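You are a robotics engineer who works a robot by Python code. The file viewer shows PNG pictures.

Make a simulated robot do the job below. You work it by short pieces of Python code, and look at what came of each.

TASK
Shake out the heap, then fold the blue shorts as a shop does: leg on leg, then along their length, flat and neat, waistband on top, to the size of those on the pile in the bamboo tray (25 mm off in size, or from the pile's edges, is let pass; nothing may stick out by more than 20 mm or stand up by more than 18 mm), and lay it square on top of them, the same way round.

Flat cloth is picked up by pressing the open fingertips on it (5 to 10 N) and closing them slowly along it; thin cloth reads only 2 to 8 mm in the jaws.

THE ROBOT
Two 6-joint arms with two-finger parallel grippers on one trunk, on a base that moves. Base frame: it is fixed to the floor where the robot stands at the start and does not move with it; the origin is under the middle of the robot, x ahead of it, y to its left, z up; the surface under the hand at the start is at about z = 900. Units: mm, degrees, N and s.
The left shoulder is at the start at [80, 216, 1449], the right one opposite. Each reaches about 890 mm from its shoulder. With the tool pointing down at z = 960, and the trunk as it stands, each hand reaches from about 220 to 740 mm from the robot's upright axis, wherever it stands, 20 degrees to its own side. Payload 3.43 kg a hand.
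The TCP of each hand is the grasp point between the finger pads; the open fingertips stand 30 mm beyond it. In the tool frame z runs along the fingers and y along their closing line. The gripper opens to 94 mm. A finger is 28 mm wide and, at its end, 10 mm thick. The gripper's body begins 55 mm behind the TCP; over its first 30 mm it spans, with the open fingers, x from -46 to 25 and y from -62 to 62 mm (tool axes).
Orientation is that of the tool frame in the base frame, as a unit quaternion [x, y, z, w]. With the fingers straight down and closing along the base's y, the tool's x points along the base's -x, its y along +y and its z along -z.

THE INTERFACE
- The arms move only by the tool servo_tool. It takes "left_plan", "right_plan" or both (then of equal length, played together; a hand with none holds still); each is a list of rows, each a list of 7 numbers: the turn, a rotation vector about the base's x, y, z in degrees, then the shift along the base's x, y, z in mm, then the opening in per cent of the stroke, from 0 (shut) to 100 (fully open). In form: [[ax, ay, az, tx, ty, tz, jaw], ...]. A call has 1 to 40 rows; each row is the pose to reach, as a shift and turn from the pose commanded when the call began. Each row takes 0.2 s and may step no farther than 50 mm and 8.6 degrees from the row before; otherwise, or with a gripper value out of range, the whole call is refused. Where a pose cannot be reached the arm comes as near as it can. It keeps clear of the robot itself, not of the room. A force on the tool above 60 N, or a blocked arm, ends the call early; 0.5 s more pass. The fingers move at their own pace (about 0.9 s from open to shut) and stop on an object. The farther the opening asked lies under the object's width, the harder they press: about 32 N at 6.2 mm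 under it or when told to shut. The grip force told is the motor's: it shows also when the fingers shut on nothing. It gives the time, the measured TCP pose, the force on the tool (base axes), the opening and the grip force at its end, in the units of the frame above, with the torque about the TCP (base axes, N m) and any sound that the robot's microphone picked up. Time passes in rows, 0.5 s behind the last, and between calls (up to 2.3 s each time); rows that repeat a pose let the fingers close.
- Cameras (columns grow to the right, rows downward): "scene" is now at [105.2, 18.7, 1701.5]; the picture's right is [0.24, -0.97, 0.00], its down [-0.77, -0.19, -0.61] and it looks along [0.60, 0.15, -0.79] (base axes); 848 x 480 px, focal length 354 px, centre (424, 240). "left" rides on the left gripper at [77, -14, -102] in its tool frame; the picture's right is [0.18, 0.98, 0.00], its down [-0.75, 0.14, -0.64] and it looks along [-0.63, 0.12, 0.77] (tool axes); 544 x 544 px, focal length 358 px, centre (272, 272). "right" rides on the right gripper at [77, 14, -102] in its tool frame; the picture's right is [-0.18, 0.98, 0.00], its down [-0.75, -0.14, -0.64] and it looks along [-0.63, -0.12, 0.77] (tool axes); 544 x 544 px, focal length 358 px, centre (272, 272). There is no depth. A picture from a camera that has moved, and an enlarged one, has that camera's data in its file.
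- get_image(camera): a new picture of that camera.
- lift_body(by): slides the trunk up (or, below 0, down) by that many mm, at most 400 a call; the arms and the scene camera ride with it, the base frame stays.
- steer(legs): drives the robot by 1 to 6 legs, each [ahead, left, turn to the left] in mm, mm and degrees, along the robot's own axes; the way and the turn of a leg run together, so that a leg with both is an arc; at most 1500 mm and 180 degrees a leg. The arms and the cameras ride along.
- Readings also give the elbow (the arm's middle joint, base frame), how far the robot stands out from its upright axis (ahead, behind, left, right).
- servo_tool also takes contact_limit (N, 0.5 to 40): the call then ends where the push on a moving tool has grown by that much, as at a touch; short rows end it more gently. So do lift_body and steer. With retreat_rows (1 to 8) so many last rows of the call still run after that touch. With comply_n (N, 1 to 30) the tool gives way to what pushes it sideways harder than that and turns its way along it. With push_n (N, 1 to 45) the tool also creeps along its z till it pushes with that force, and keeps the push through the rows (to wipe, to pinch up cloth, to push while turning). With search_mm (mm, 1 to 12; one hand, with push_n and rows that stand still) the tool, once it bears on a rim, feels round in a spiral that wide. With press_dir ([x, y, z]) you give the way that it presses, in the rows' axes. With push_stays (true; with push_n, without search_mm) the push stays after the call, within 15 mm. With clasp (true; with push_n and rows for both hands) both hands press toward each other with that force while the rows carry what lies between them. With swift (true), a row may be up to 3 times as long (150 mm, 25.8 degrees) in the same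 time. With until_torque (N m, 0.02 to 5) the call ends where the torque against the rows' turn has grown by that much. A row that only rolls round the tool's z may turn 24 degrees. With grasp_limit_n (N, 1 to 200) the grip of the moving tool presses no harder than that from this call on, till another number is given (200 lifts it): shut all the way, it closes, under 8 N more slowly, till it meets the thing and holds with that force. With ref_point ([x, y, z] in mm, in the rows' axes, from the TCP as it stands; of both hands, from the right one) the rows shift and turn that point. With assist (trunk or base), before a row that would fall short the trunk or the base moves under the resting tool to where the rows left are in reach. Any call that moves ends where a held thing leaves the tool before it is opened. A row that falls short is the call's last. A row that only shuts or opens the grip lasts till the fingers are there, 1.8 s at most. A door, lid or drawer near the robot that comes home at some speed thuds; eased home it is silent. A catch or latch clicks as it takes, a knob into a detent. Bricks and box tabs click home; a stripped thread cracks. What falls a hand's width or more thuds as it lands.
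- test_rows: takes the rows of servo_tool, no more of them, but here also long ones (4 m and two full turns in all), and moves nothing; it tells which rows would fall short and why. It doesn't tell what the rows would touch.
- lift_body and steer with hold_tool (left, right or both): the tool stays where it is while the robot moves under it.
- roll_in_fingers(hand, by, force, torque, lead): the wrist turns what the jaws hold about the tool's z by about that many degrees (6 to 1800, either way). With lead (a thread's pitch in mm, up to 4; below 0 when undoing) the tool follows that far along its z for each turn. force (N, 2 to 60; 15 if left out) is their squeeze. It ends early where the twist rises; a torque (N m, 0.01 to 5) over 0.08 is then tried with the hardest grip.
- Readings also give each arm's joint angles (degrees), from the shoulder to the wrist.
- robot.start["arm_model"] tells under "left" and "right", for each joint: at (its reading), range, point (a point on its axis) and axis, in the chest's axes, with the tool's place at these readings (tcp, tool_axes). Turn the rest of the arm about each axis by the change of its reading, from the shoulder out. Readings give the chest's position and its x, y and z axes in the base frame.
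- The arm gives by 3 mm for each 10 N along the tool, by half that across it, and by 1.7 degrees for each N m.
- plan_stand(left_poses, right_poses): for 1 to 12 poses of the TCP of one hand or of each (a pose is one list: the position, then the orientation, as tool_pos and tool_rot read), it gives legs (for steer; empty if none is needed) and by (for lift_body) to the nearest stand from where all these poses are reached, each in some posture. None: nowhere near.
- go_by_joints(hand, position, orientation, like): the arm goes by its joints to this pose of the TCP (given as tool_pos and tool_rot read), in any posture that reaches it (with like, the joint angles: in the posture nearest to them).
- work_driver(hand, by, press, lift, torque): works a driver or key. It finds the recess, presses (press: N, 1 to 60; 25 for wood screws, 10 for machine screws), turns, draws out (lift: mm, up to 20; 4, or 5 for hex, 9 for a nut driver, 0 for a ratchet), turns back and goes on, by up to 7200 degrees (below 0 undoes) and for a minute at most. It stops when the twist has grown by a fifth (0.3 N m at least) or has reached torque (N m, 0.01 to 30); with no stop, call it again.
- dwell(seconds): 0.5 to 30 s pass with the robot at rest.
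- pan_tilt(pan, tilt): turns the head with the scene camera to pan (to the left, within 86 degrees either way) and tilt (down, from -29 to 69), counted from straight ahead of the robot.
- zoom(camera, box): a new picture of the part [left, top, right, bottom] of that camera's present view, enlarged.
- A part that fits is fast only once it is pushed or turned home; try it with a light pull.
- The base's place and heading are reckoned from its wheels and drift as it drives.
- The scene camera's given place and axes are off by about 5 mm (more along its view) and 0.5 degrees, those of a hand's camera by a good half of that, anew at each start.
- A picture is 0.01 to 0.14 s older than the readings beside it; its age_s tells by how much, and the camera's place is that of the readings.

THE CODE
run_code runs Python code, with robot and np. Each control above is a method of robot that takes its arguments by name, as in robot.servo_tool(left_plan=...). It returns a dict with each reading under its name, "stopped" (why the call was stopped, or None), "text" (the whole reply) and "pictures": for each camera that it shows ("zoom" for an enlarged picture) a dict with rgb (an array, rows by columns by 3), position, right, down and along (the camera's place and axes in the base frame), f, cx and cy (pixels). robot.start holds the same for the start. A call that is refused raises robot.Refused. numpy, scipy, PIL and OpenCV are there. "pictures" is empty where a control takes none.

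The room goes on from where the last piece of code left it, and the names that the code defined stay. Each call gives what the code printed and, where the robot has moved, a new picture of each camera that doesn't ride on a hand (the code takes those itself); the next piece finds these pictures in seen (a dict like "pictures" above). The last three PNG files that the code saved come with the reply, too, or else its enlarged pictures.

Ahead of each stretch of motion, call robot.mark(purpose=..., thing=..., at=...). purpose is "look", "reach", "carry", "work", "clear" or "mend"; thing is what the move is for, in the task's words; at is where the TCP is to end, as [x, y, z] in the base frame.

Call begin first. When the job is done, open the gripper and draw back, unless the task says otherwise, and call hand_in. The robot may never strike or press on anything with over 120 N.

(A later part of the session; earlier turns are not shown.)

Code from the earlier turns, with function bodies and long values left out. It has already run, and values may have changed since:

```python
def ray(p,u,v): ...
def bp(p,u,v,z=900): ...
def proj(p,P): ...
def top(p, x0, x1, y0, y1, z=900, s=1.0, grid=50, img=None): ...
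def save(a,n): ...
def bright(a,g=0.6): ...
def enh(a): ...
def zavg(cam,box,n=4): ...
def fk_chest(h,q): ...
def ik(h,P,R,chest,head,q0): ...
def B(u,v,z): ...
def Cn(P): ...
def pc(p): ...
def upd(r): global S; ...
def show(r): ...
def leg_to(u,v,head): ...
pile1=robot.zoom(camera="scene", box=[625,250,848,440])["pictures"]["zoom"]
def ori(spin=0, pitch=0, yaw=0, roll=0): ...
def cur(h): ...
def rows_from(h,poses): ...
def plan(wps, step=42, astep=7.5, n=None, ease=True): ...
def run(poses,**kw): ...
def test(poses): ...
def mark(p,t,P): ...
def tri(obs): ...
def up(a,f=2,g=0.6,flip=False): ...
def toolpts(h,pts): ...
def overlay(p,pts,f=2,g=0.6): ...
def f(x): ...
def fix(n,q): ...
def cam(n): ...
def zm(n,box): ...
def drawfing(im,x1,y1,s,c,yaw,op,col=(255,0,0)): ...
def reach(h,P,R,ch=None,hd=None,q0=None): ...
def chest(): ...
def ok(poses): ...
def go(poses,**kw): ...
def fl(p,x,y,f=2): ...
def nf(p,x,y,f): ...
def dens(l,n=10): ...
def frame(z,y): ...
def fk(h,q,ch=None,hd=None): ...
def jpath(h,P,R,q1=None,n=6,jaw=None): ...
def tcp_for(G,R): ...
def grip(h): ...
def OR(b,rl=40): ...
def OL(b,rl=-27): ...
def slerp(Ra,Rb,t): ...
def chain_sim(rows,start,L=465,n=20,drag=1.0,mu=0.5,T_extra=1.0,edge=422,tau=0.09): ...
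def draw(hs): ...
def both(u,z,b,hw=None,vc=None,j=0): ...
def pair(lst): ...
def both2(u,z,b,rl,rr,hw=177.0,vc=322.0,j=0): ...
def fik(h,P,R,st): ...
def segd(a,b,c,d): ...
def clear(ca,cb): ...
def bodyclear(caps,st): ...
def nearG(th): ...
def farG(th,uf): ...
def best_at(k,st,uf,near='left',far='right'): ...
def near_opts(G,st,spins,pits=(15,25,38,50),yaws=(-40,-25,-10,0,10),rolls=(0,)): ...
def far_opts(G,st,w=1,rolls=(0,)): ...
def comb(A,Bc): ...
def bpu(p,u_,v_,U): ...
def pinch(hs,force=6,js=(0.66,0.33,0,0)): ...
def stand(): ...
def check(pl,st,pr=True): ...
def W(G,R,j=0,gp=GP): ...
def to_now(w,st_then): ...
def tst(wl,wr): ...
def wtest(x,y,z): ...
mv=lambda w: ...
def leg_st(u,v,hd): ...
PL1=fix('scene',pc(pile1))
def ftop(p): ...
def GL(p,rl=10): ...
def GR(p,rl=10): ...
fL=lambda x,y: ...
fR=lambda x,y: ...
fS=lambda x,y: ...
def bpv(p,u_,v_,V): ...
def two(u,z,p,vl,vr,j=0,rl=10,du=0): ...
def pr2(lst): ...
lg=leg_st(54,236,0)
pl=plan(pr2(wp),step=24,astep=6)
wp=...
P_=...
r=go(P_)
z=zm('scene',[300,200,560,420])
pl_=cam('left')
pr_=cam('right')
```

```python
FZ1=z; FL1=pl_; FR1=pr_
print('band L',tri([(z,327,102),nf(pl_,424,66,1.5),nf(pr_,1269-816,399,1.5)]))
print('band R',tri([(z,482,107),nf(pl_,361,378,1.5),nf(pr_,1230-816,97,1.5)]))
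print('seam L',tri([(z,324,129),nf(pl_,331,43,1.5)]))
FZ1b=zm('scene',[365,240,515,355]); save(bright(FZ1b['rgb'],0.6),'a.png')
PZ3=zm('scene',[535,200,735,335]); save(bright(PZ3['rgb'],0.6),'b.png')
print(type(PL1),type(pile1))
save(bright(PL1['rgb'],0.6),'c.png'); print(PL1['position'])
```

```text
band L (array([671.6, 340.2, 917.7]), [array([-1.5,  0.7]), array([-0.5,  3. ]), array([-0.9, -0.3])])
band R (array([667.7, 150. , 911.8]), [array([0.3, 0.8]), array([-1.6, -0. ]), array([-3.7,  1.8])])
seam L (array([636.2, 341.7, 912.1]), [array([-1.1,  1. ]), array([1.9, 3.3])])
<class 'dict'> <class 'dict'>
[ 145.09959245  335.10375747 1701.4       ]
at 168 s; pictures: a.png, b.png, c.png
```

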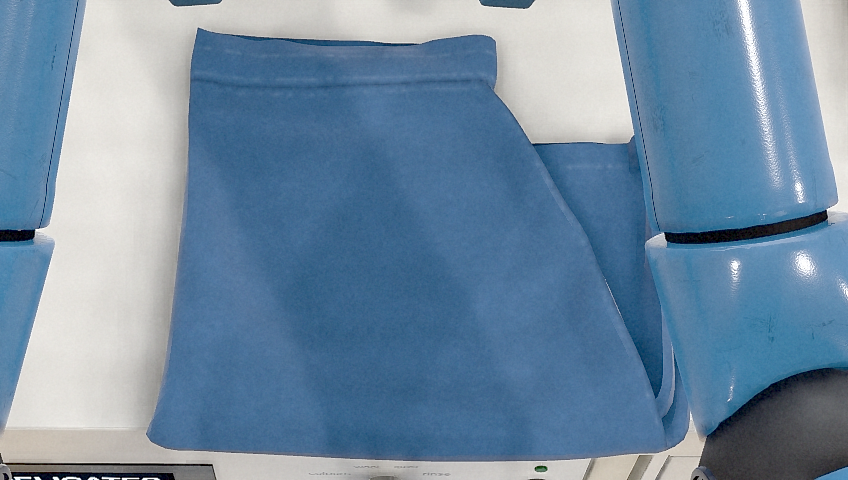

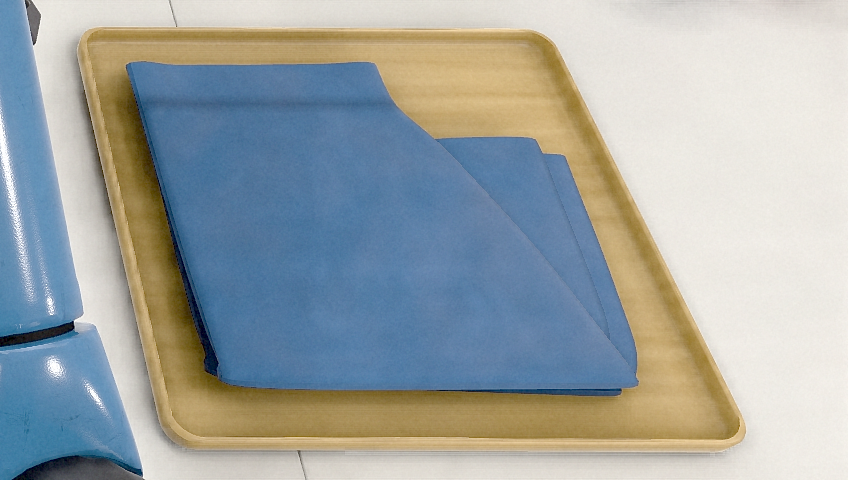

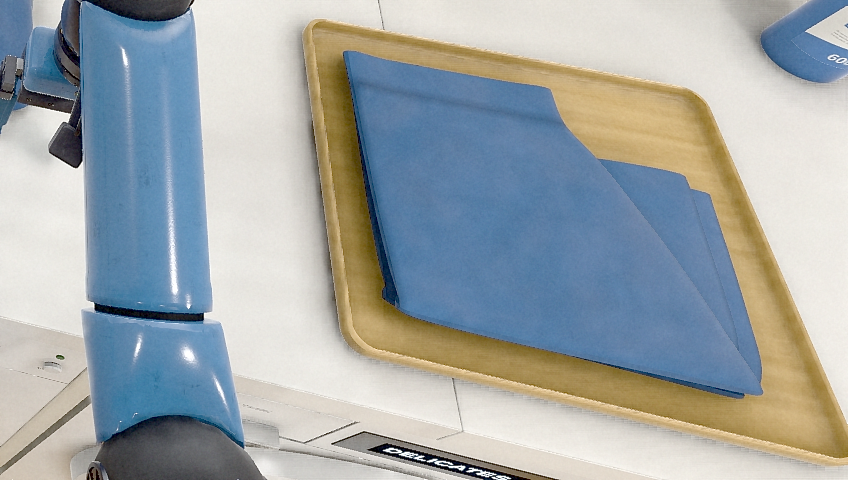

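```python
for u0 in (-40,-70,-100,-130):
    st=(u0,213,0,1449)
    for rl in (0,):
        g=[two(400,1000,48,322,103,rl=rl),two(375,945,62,322,103,rl=rl),two(426,917,62,322,103,rl=rl)]
        l=[two(520,1020,55,322,103,rl=rl),two(680,1200,42,322,103,rl=rl),two(790,1215,42,322,103,rl=rl),two(790,1170,45,322,103,rl=rl),two(650,1070,55,322,103,rl=rl),two(525,945,70,322,103,rl=rl),two(470,965,70,322,103,rl=rl)]
        print(u0,rl,[check(pr2([x]),st,False)[[0,2]].tolist() for x in g+l])
print('pile tri')
for nm,a,b in [('FL',(127,63),(344,52)),('bandR',(375,63),(550,88)),('x',(436,139),(598,159)),('hem1',(536,139),(685,176)),('hem2',(565,155),(708,193)),('NR',(638,384),(762,393)),('NRlow',(621,395),(744,398)),('NL',(222,380),(399,308))]:
    print(nm,bp(PZ3,*a,925).round(),bp(PL1,*b,925).round(),tri([(PZ3,*a),(PL1,*b)]))
```

```text
-40 0 [[18.0, 49.0], [32.0, 50.0], [41.0, 50.0], [31.0, 45.0], [22.0, 63.0], [24.0, 66.0], [24.0, 66.0], [47.0, 54.0], [51.0, 45.0], [41.0, 47.0]]
-70 0 [[21.0, 47.0], [34.0, 53.0], [44.0, 47.0], [36.0, 46.0], [26.0, 64.0], [14.0, 66.0], [15.0, 66.0], [52.0, 57.0], [50.0, 45.0], [44.0, 46.0]]
-100 0 [[25.0, 46.0], [36.0, 49.0], [47.0, 46.0], [41.0, 48.0], [30.0, 66.0], [4.0, 66.0], [5.0, 66.0], [43.0, 59.0], [44.0, 47.0], [48.0, 45.0]]
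-130 0 [[29.0, 45.0], [39.0, 47.0], [51.0, 45.0], [46.0, 50.0], [30.0, 66.0], [-6.0, 66.0], [-5.0, 66.0], [34.0, 60.0], [38.0, 48.0], [52.0, 46.0]]
pile tri
FL [ 764. -117.  925.] [ 765. -111.  925.] (array([ 808.4, -142.8,  869.4]), [array([-0., -1.]), array([-0. ,  0.7])])
bandR [ 763. -311.  925.] [ 770. -305.  925.] (array([ 817.7, -357.1,  860.8]), [array([-0.5, -3.7]), array([0. , 2.8])])
x [ 691. -333.  925.] [ 696. -329.  925.] (array([ 731. , -373.2,  871.9]), [array([-0.5, -3.2]), array([0.1, 2.5])])
hem1 [ 691. -408.  925.] [ 697. -402.  925.] (array([ 740.5, -464.3,  858.8]), [array([-0.7, -3.7]), array([0.3, 3. ])])
hem2 [ 677. -424.  925.] [ 683. -417.  925.] (array([ 734.2, -492.8,  845.7]), [array([-1. , -4.3]), array([0.5, 3.5])])
NR [ 494. -399.  925.] [ 502. -396.  925.] (array([ 511.1, -422.5,  896.2]), [array([-2.2, -5.4]), array([1.6, 4.9])])
NRlow [ 487. -384.  925.] [ 494. -380.  925.] (array([ 506.8, -414.2,  887.7]), [array([-2.3, -5.5]), array([1.6, 4.9])])
NL [ 498. -125.  925.] [ 503. -123.  925.] (array([ 509.7, -135.1,  903.8]), [array([-0.9, -3.6]), array([0.4, 2.9])])
at 168 s; pictures: none, as the robot has not moved
```

```python
wp=[two(420,1020,42,324,115,j=72,rl=4),two(366,965,60,322,103,j=76,rl=0)]
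mark('reach','blue shorts',wp[-1][0][0])
r=upd(robot.steer(legs=[leg_st(-66,213,0)])); show(r); print(stand())
pl=plan(pr2(wp),step=36,astep=7.5)
print(len(pl['left']),check(pl,stand(),False))
r=go(pl)
z=zm('scene',[330,205,530,345]); save(bright(z['rgb'],0.7),'a.png')
pl_=cam('left'); pr_=cam('right')
save(np.hstack([up(pl_['rgb'],1.5),up(pr_['rgb'],1.5)]),'b.png')
save(top(z,340,720,0,400,z=920,s=2.2,img=bright(z['rgb'])),'c.png')
```

```text
stopped: None t 169.6
left C [ 524.1  303.6 1072. ] F [-1.2 -1.6  1.5] w 61.5 g 0.1 q [-10.6, 25.0, 0.0, 96.0, 8.3, -107.2, -77.1]
right C [ 523.4  126.4 1071.4] F [-0.9 -1.3  2.1] w 61.0 g 0.0 q [-11.5, 25.2, 0.0, 95.7, 7.5, -107.2, -76.4]
(np.float64(-68.40937168890682), np.float64(213.11653587914992), np.float64(-0.091949921301131), np.float64(1448.9999999999998))
7 [ 10. 119.  44.]
stopped: None t 172.1
left C [344.2 322.1 978.3] F [-2.5 -0.8  2. ] w 71.6 g 0.0 q [-35.4, -27.2, 0.0, 118.6, -44.4, -46.3, -36.4]
right C [344.2 103.5 978.4] F [-2.8 -1.9  2.4] w 72.1 g 0.0 q [-34.7, -27.2, 0.0, 118.9, -43.0, -45.9, -37.4]
at 172 s; pictures: scene, a.png, b.png, c.png
```

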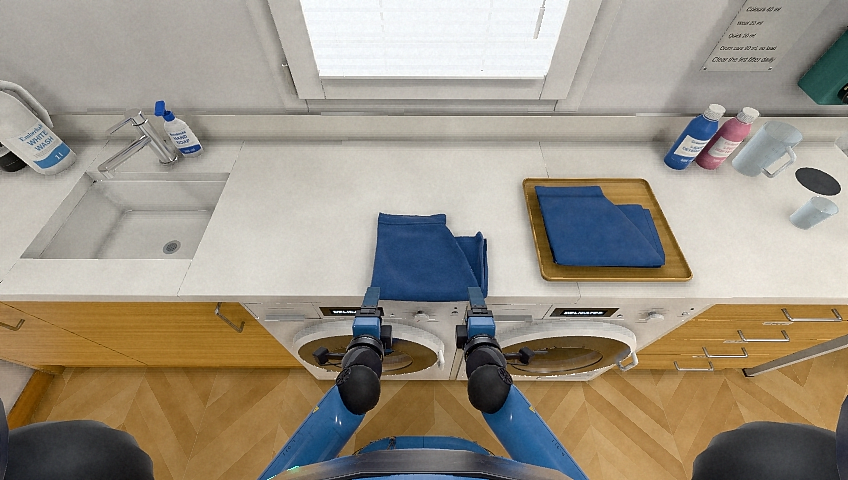

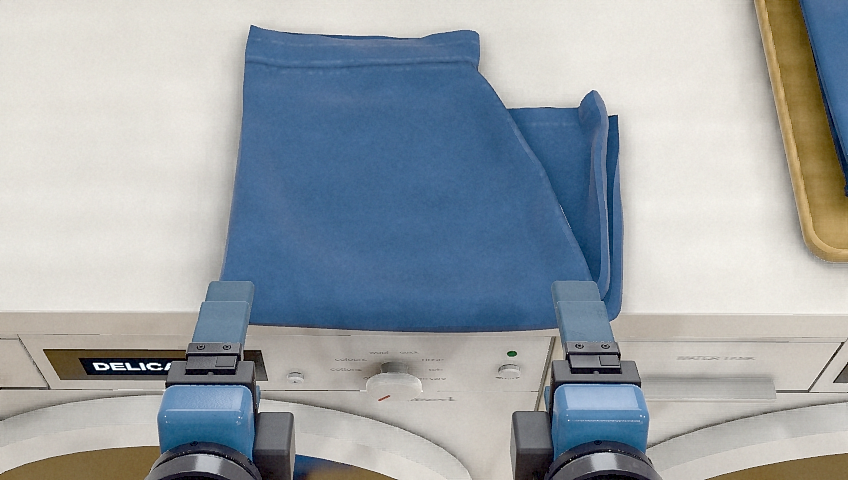

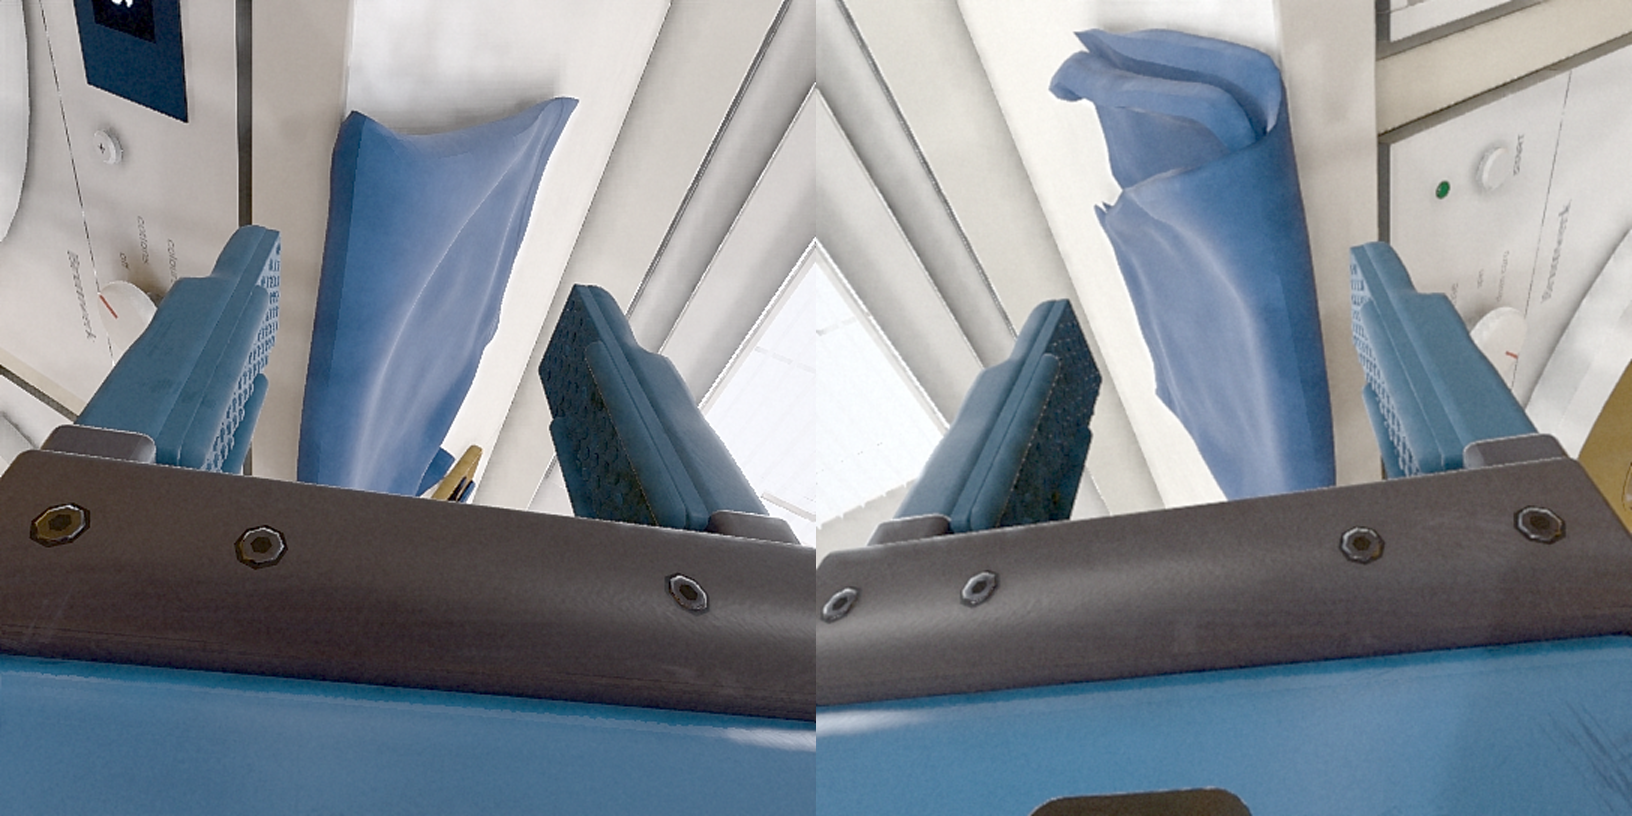

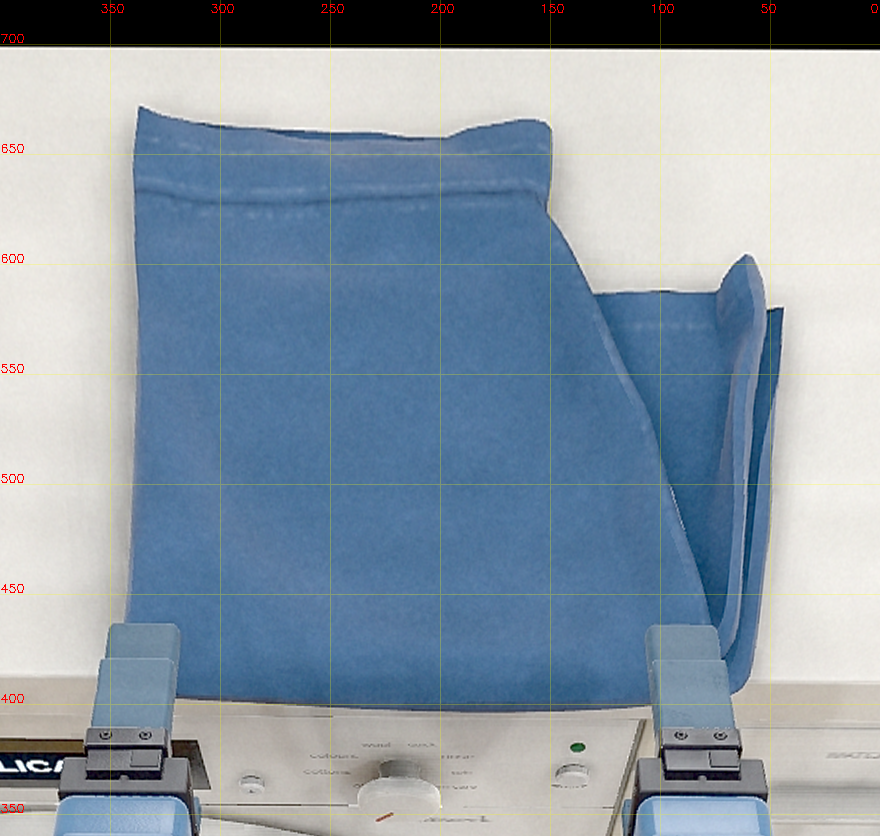

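```python
ZR=zm('right',[140,0,340,200]); ZL=zm('left',[200,30,400,230]); ZS=zm('scene',[440,220,510,305])
def rot_for(p):
    # rotate so that world-up is up
    d=proj(p,p['position']+p['along']*300+np.array([0,0,10.]))-proj(p,p['position']+p['along']*300)
    return np.degrees(np.arctan2(d[0],-d[1]))
print(rot_for(ZR),rot_for(ZL),ZR['position'].round(),ZL['position'].round())
save(up(ZR['rgb'],2),'a.png'); save(up(ZL['rgb'],2),'b.png'); save(up(ZS['rgb'],2),'c.png')
PZ4=zm('scene',[515,170,700,290])
```

```text
-118.08327602589522 117.31420260060798 [ 246.   29. 1016.] [ 249.  392. 1015.]
at 172 s; pictures: a.png, b.png, c.png
```

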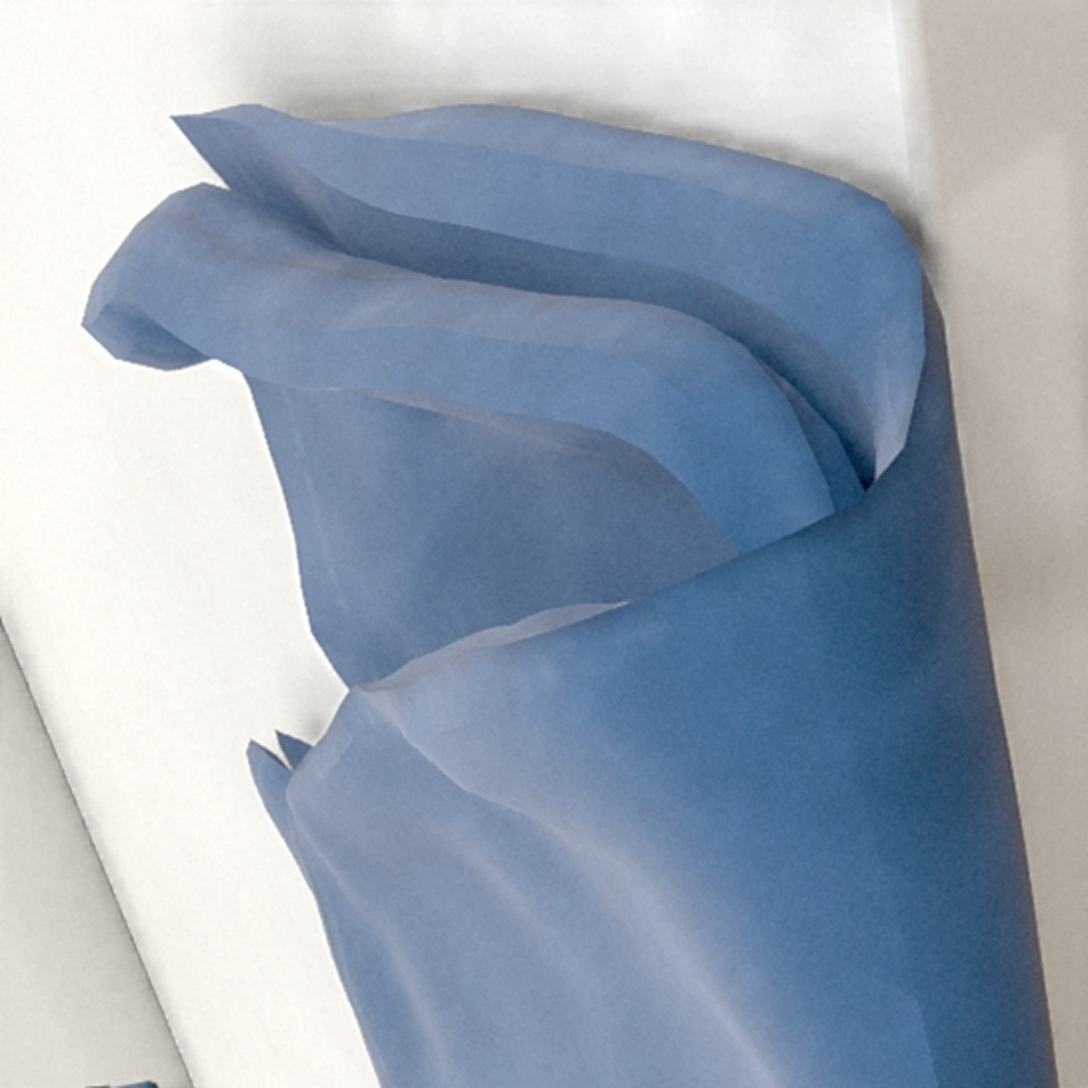

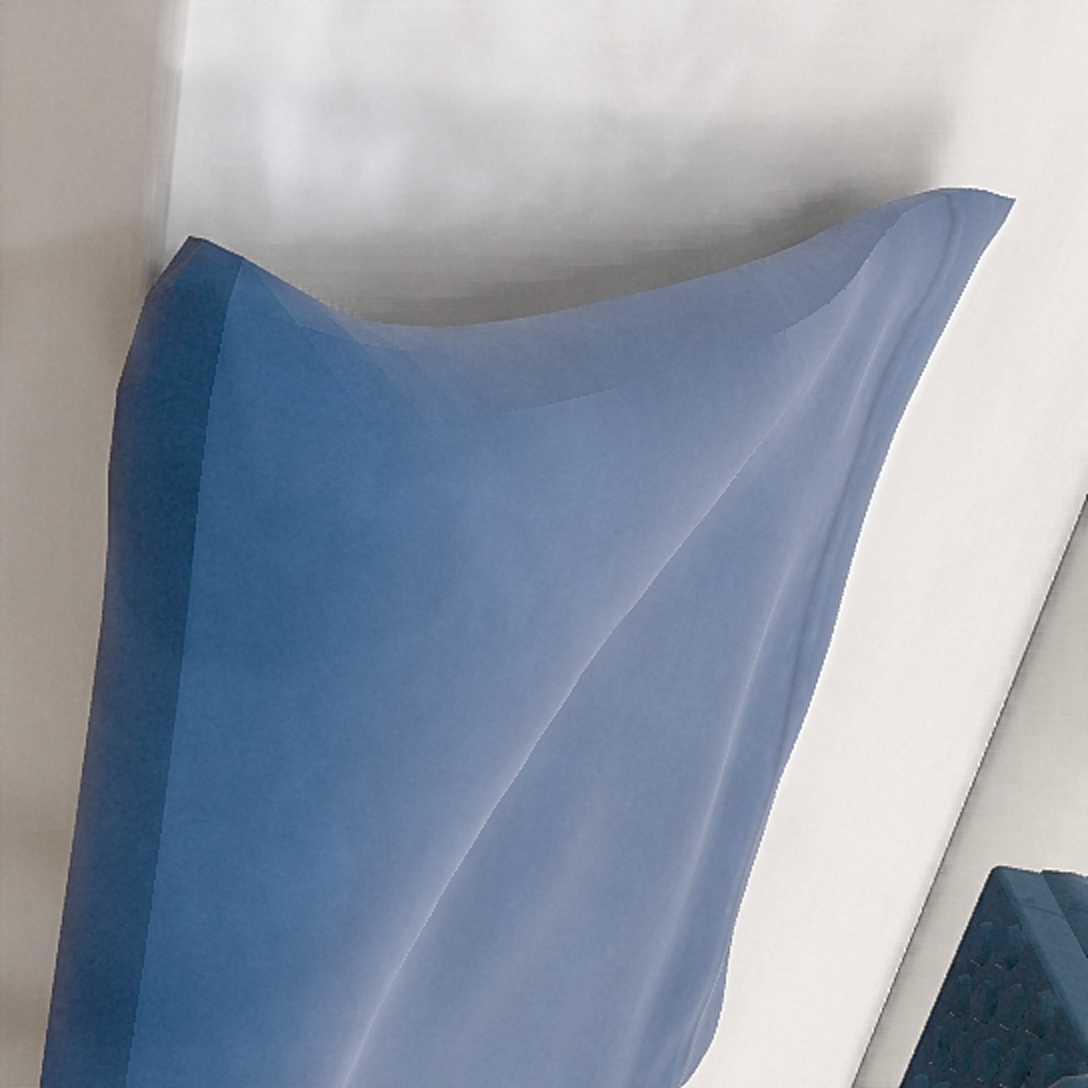

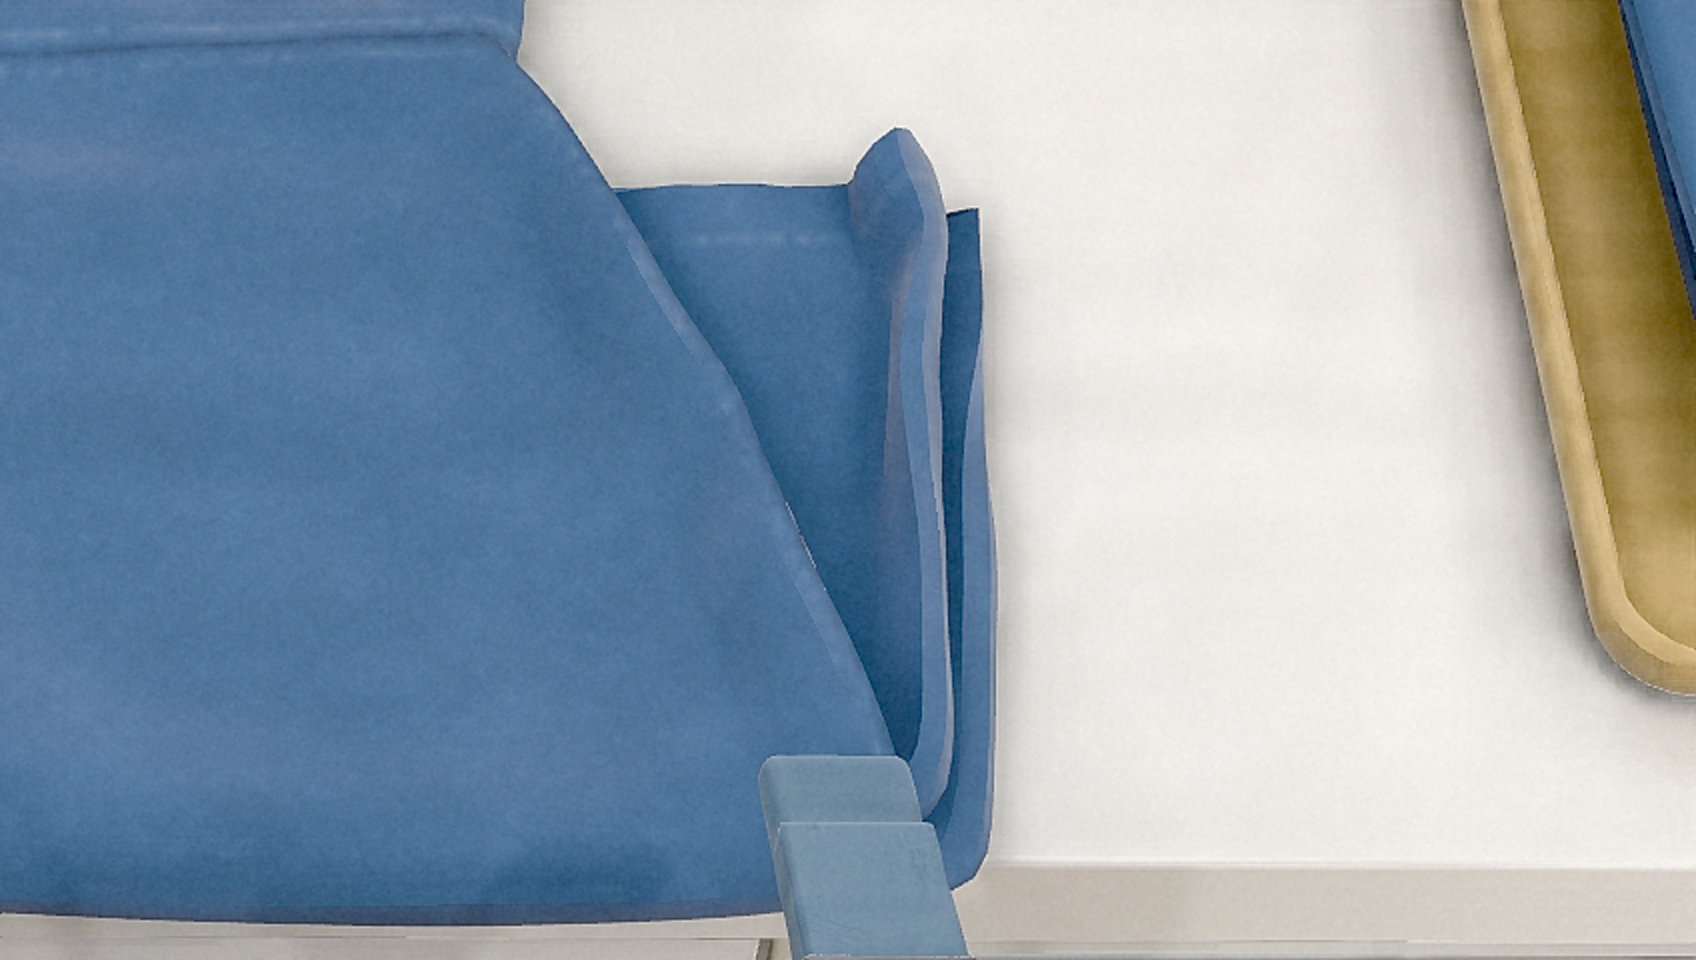

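```python
print('fin tip',tri([nf(ZS,897,128,2),nf(ZR,85,322,2)]))
print('low corner',tri([nf(ZS,978,209,2),nf(ZR,173,117,2)]))
def curve_tri(pa,ca,pb,cb,fa=2,fb=2):
    # for each point on curve a find best match on dense curve b
    cb=np.array(cb,float); t=np.linspace(0,len(cb)-1,400); db=np.stack([np.interp(t,np.arange(len(cb)),cb[:,k]) for k in (0,1)],1)
    for x,y in ca:
        best=None
        for xb,yb in db:
            X,e=tri([nf(pa,x,y,fa),nf(pb,xb,yb,fb)]); s=np.abs(e).sum()
            if best is None or s<best[0]: best=(s,X,(round(xb),round(yb)))
        print((x,y),best[1],round(best[0],1),best[2])
print('top flap edge'); curve_tri(ZS,[(610,188),(730,375),(800,530),(860,670),(893,750)],ZR,[(290,795),(350,690),(420,655),(520,615),(630,598),(740,555),(835,510),(875,480),(905,445),(920,350)])
print('fin top'); curve_tri(ZS,[(905,330),(912,500),(922,650),(918,745)],ZR,[(85,322),(110,303),(200,350),(290,385),(400,395),(500,412),(610,432),(680,478),(740,555)])
print('nose L',bp(z,222,282,920), tri([nf(FZ1b,147,435,1),nf(ZL,192,237,2)]))
# silhouettes along u in plane v
def onv(p,x,y,f,v):
    _,a,b=nf(p,x,y,f); d=ray(p,a,b); o=p['position']; return (o+d*(v-o[1])/d[1]).round()
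for q in [(192,237),(240,257),(340,315),(430,327),(600,305),(780,250),(950,188),(1014,200)]: print(q,onv(ZL,*q,2,342))
```

```text
fin tip (array([593.3,  64.3, 934.4]), [array([-1.4,  0.3]), array([-1.6, -2.3])])
low corner (array([584.2,  43. , 914.2]), [array([-0.9,  0.1]), array([-1. , -1.6])])
top flap edge
(610, 188) [588.8 130.5 917.1] 0.1 (333, 719)
(730, 375) [525.7 108.2 932. ] 6.3 (350, 691)
(800, 530) [473.6  98.  952.4] 0.1 (321, 741)
(860, 670) [447.7  85.4 937.1] 0.2 (502, 622)
(893, 750) [427.6  80.4 938.9] 0.4 (560, 609)
fin top
(905, 330) [537.9  66.7 932.5] 0.3 (211, 354)
(912, 500) [494.5  68.8 929.6] 0.1 (355, 391)
(922, 650) [458.6  69.5 925.9] 0.1 (512, 414)
(918, 745) [437.1  72.  922.7] 0.5 (639, 451)
nose L [435.82047777 341.28905391 920.        ] (array([416.4, 351.5, 906.2]), [array([-0.9, -0.5]), array([-1.5,  2.9])])
(192, 237) [458. 342. 879.]
(240, 257) [456. 342. 887.]
(340, 315) [447. 342. 906.]
(430, 327) [455. 342. 913.]
(600, 305) [489. 342. 917.]
(780, 250) [557. 342. 915.]
(950, 188) [667. 342. 908.]
(1014, 200) [675. 342. 918.]
at 172 s; pictures: none, as the robot has not moved
```

```python
nn=np.array([np.cos(np.radians(62)),np.sin(np.radians(62))])
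def low(u,z,w,j=None): 
    c=np.array([u,z])+w/2*nn
    return two(c[0],c[1],62,319,104,j=(w/0.94 if j is None else j),rl=0)
seq=[low(362,912,72),low(380,894,72),low(399,888,72),low(413,889,66),low(417,896,58),low(419,905,58),low(421,911,58),low(426,912.5,58)]
seq+=[low(426,912.5,58,j=30),low(426,912.5,58,j=0),low(426,912.5,58,j=0)]
P_=pr2(seq); print(check(P_,stand(),False))
mark('reach','blue shorts',P_['left'][-1][0])
r=go(P_,grasp_limit_n=200)
z=zm('scene',[330,205,530,345]); save(bright(z['rgb'],0.7),'a.png')
pl_=cam('left'); pr_=cam('right')
save(np.hstack([up(pl_['rgb'],1.5),up(pr_['rgb'],1.5)]),'b.png')
save(up(zm('right',[150,60,350,260])['rgb'],2),'c.png')
```

```text
[ 34. 115.  47.]
stopped: None t 176.4
left C [413.8 318.8 951.2] F [-2.7 -1.   2.9] w 9.4 g 23.9 q [-26.5, -17.4, 0.0, 106.1, -40.7, -36.8, -42.1]
right C [414.1 103.7 951.2] F [-4.1 -0.5  1.9] w 9.4 g 32.4 q [-25.8, -17.6, 0.0, 106.2, -40.0, -36.2, -43.3]
at 177 s; pictures: scene, a.png, b.png, c.png
```

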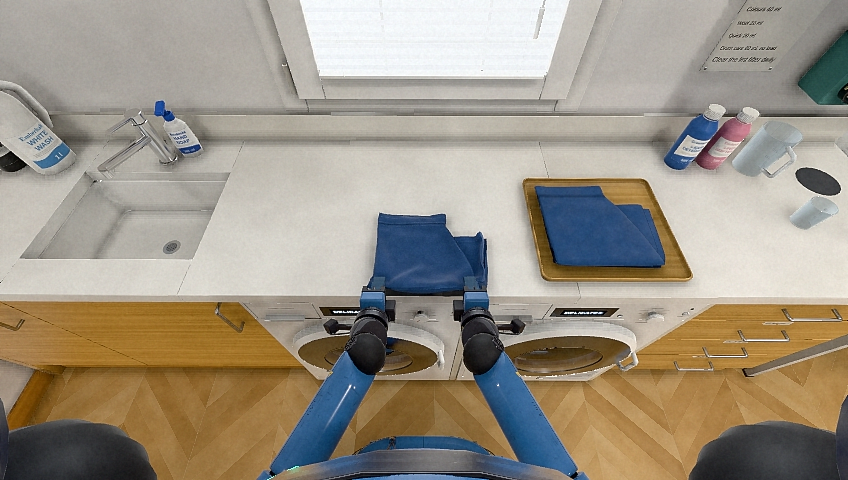

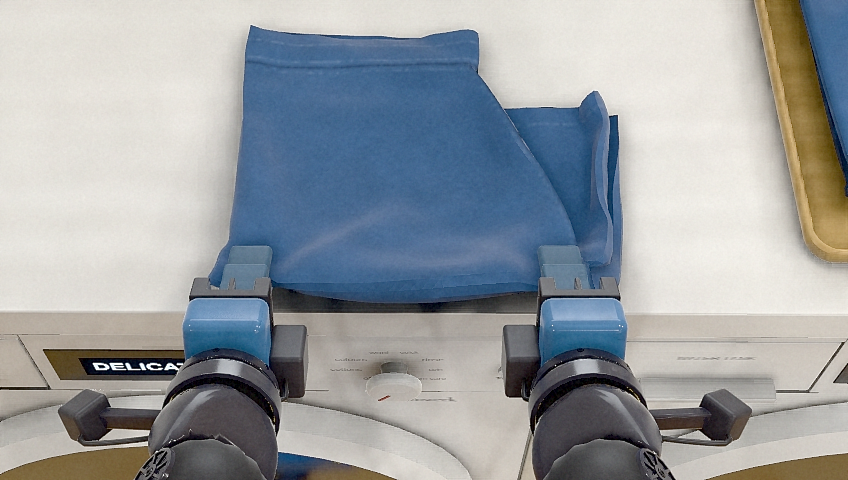

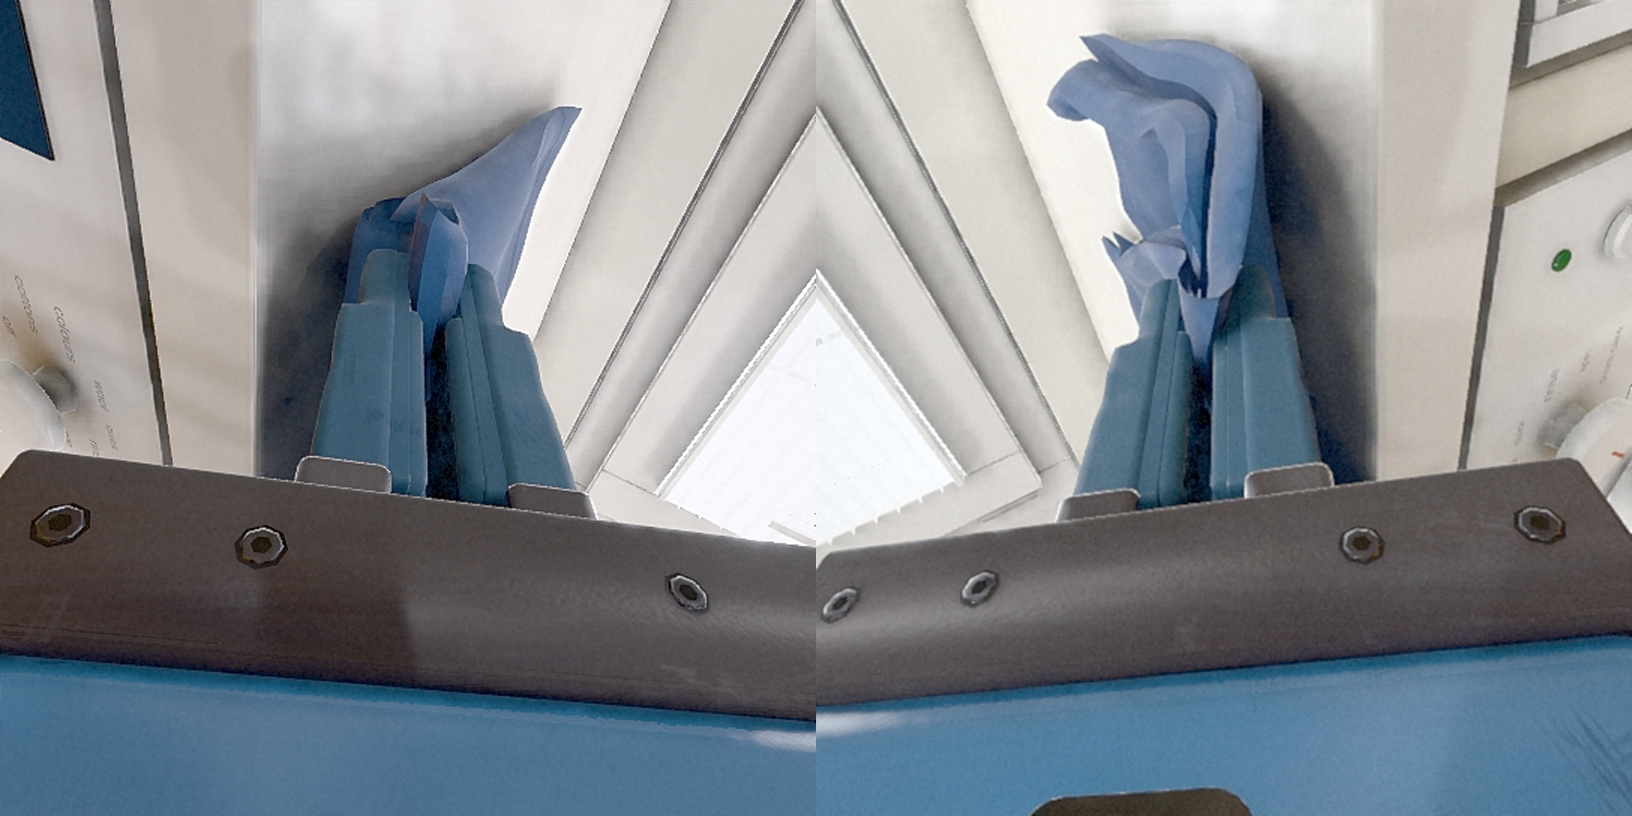

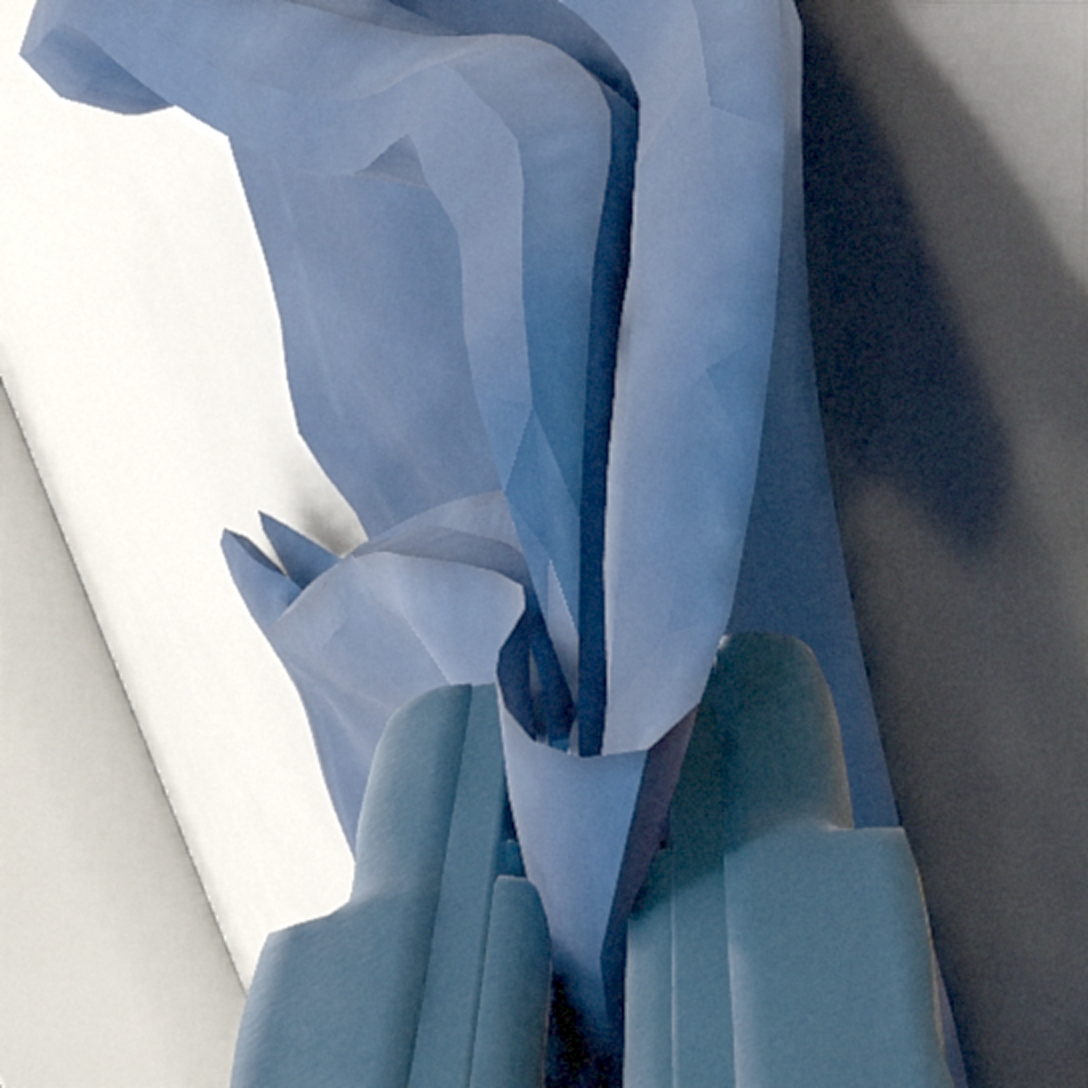

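```python
wp=[two(490,1010,59,320,103,rl=0),two(600,1135,50,320,103,rl=0),two(700,1232,42,320,103,rl=0)]
pl=plan(pr2(wp),step=30,astep=6)
print(len(pl['left']),check(pl,stand(),False))
mark('carry','blue shorts',wp[-1][0][0])
r=go(pl)
z=zm('scene',[310,60,550,280]); save(bright(z['rgb'],0.7),'a.png')
pl_=cam('left'); pr_=cam('right')
save(np.hstack([up(pl_['rgb'],1.5),up(pr_['rgb'],1.5)]),'b.png')
```

```text
14 [ 24. 117.  45.]
stopped: None t 180.0
left C [ 681.1  320.7 1253.7] F [-1.7 -1.4 -0.3] w 9.0 g 23.1 q [-11.5, 44.6, 0.0, 88.3, -7.5, -91.3, -81.6]
right C [ 680.9  102.8 1253.4] F [-2.3 -0.4  0.5] w 9.0 g 32.0 q [-11.4, 44.4, 0.0, 88.5, -7.7, -90.9, -81.9]
at 183 s; pictures: scene, a.png, b.png
```

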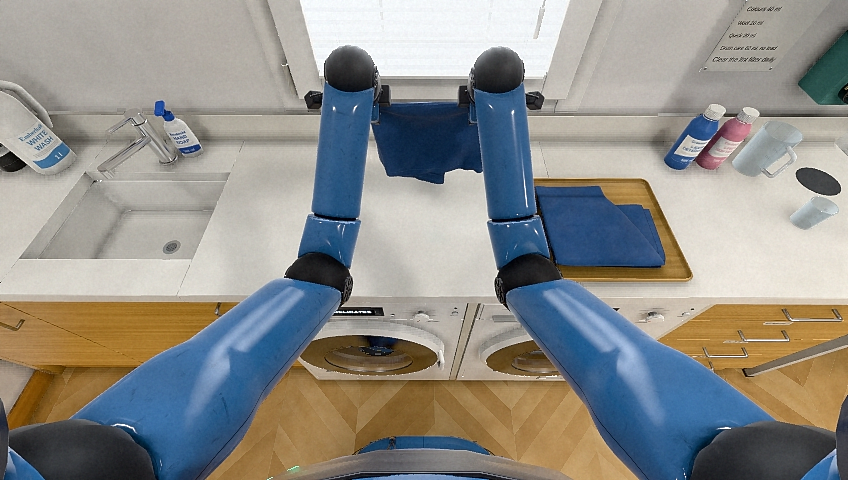

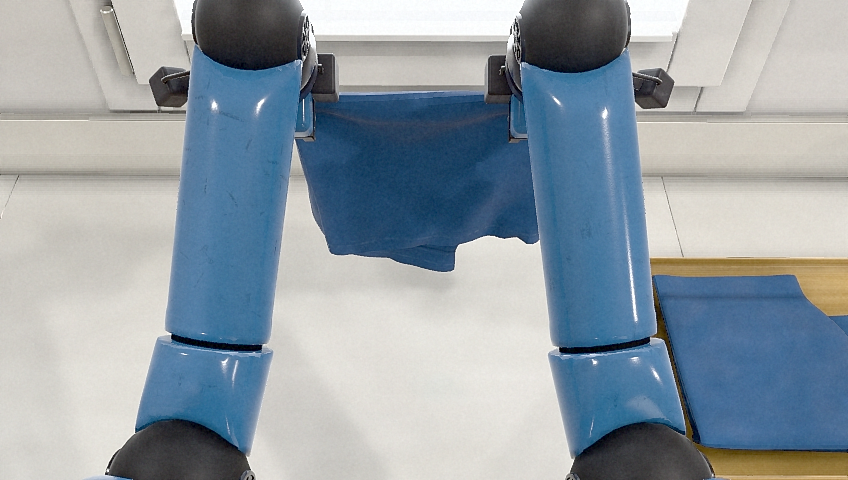

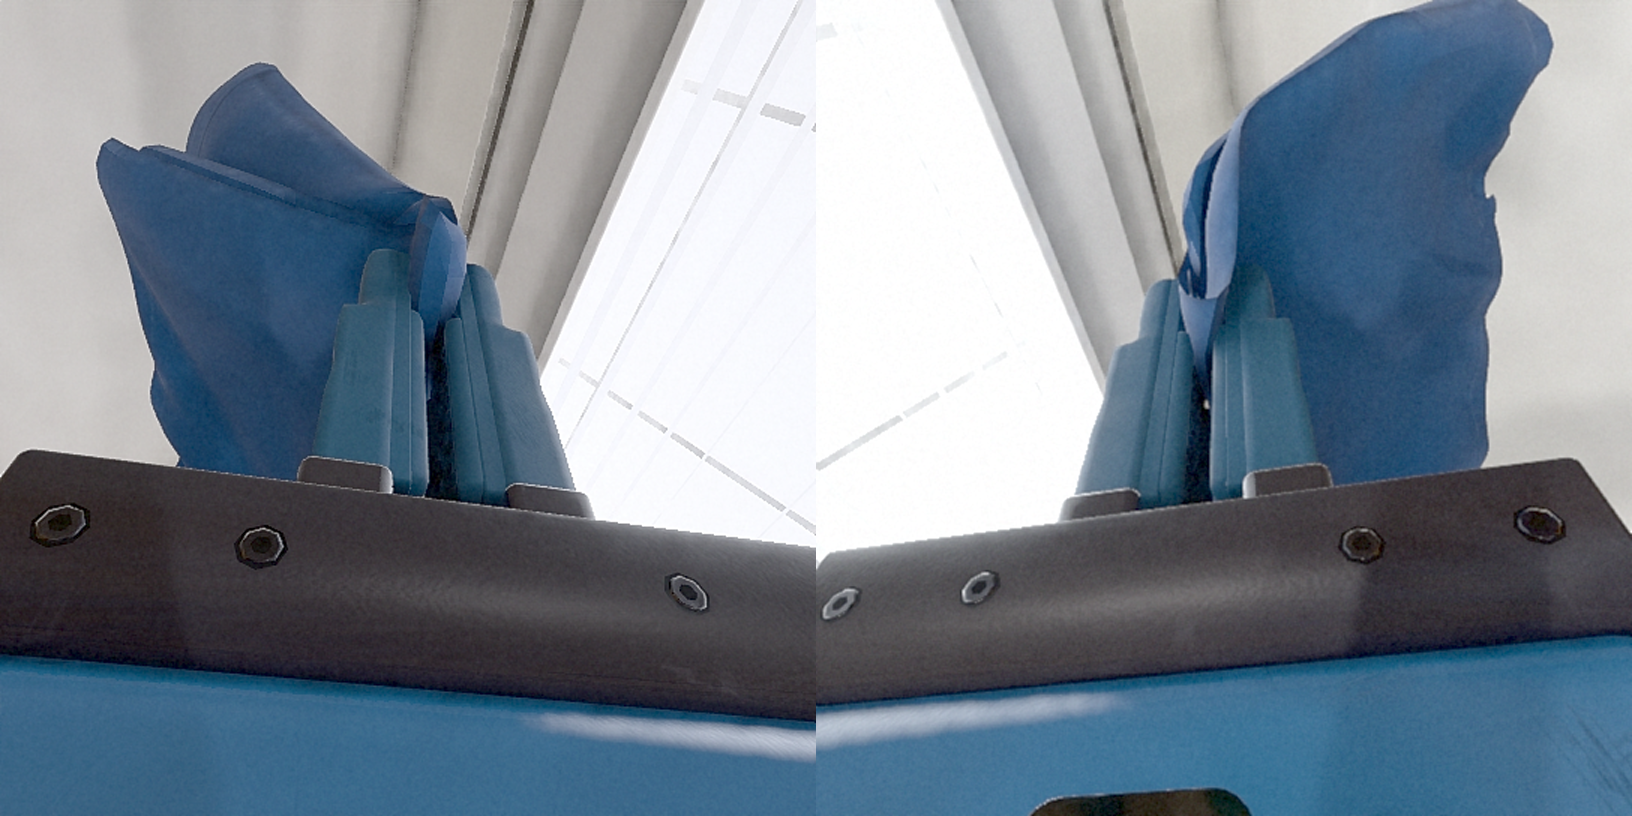

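```python
HZ=zm('scene',[365,95,495,195]); save(up(HZ['rgb'],2,0.5),'a.png')
HL=zm('left',[40,20,330,310]); save(up(HL['rgb'],2,0.5),'b.png')
HR=zm('right',[230,0,530,300]); save(up(HR['rgb'],2,0.5),'c.png')
PZ5=zm('scene',[515,170,700,290])
```

```text
at 183 s; pictures: a.png, b.png, c.png
```

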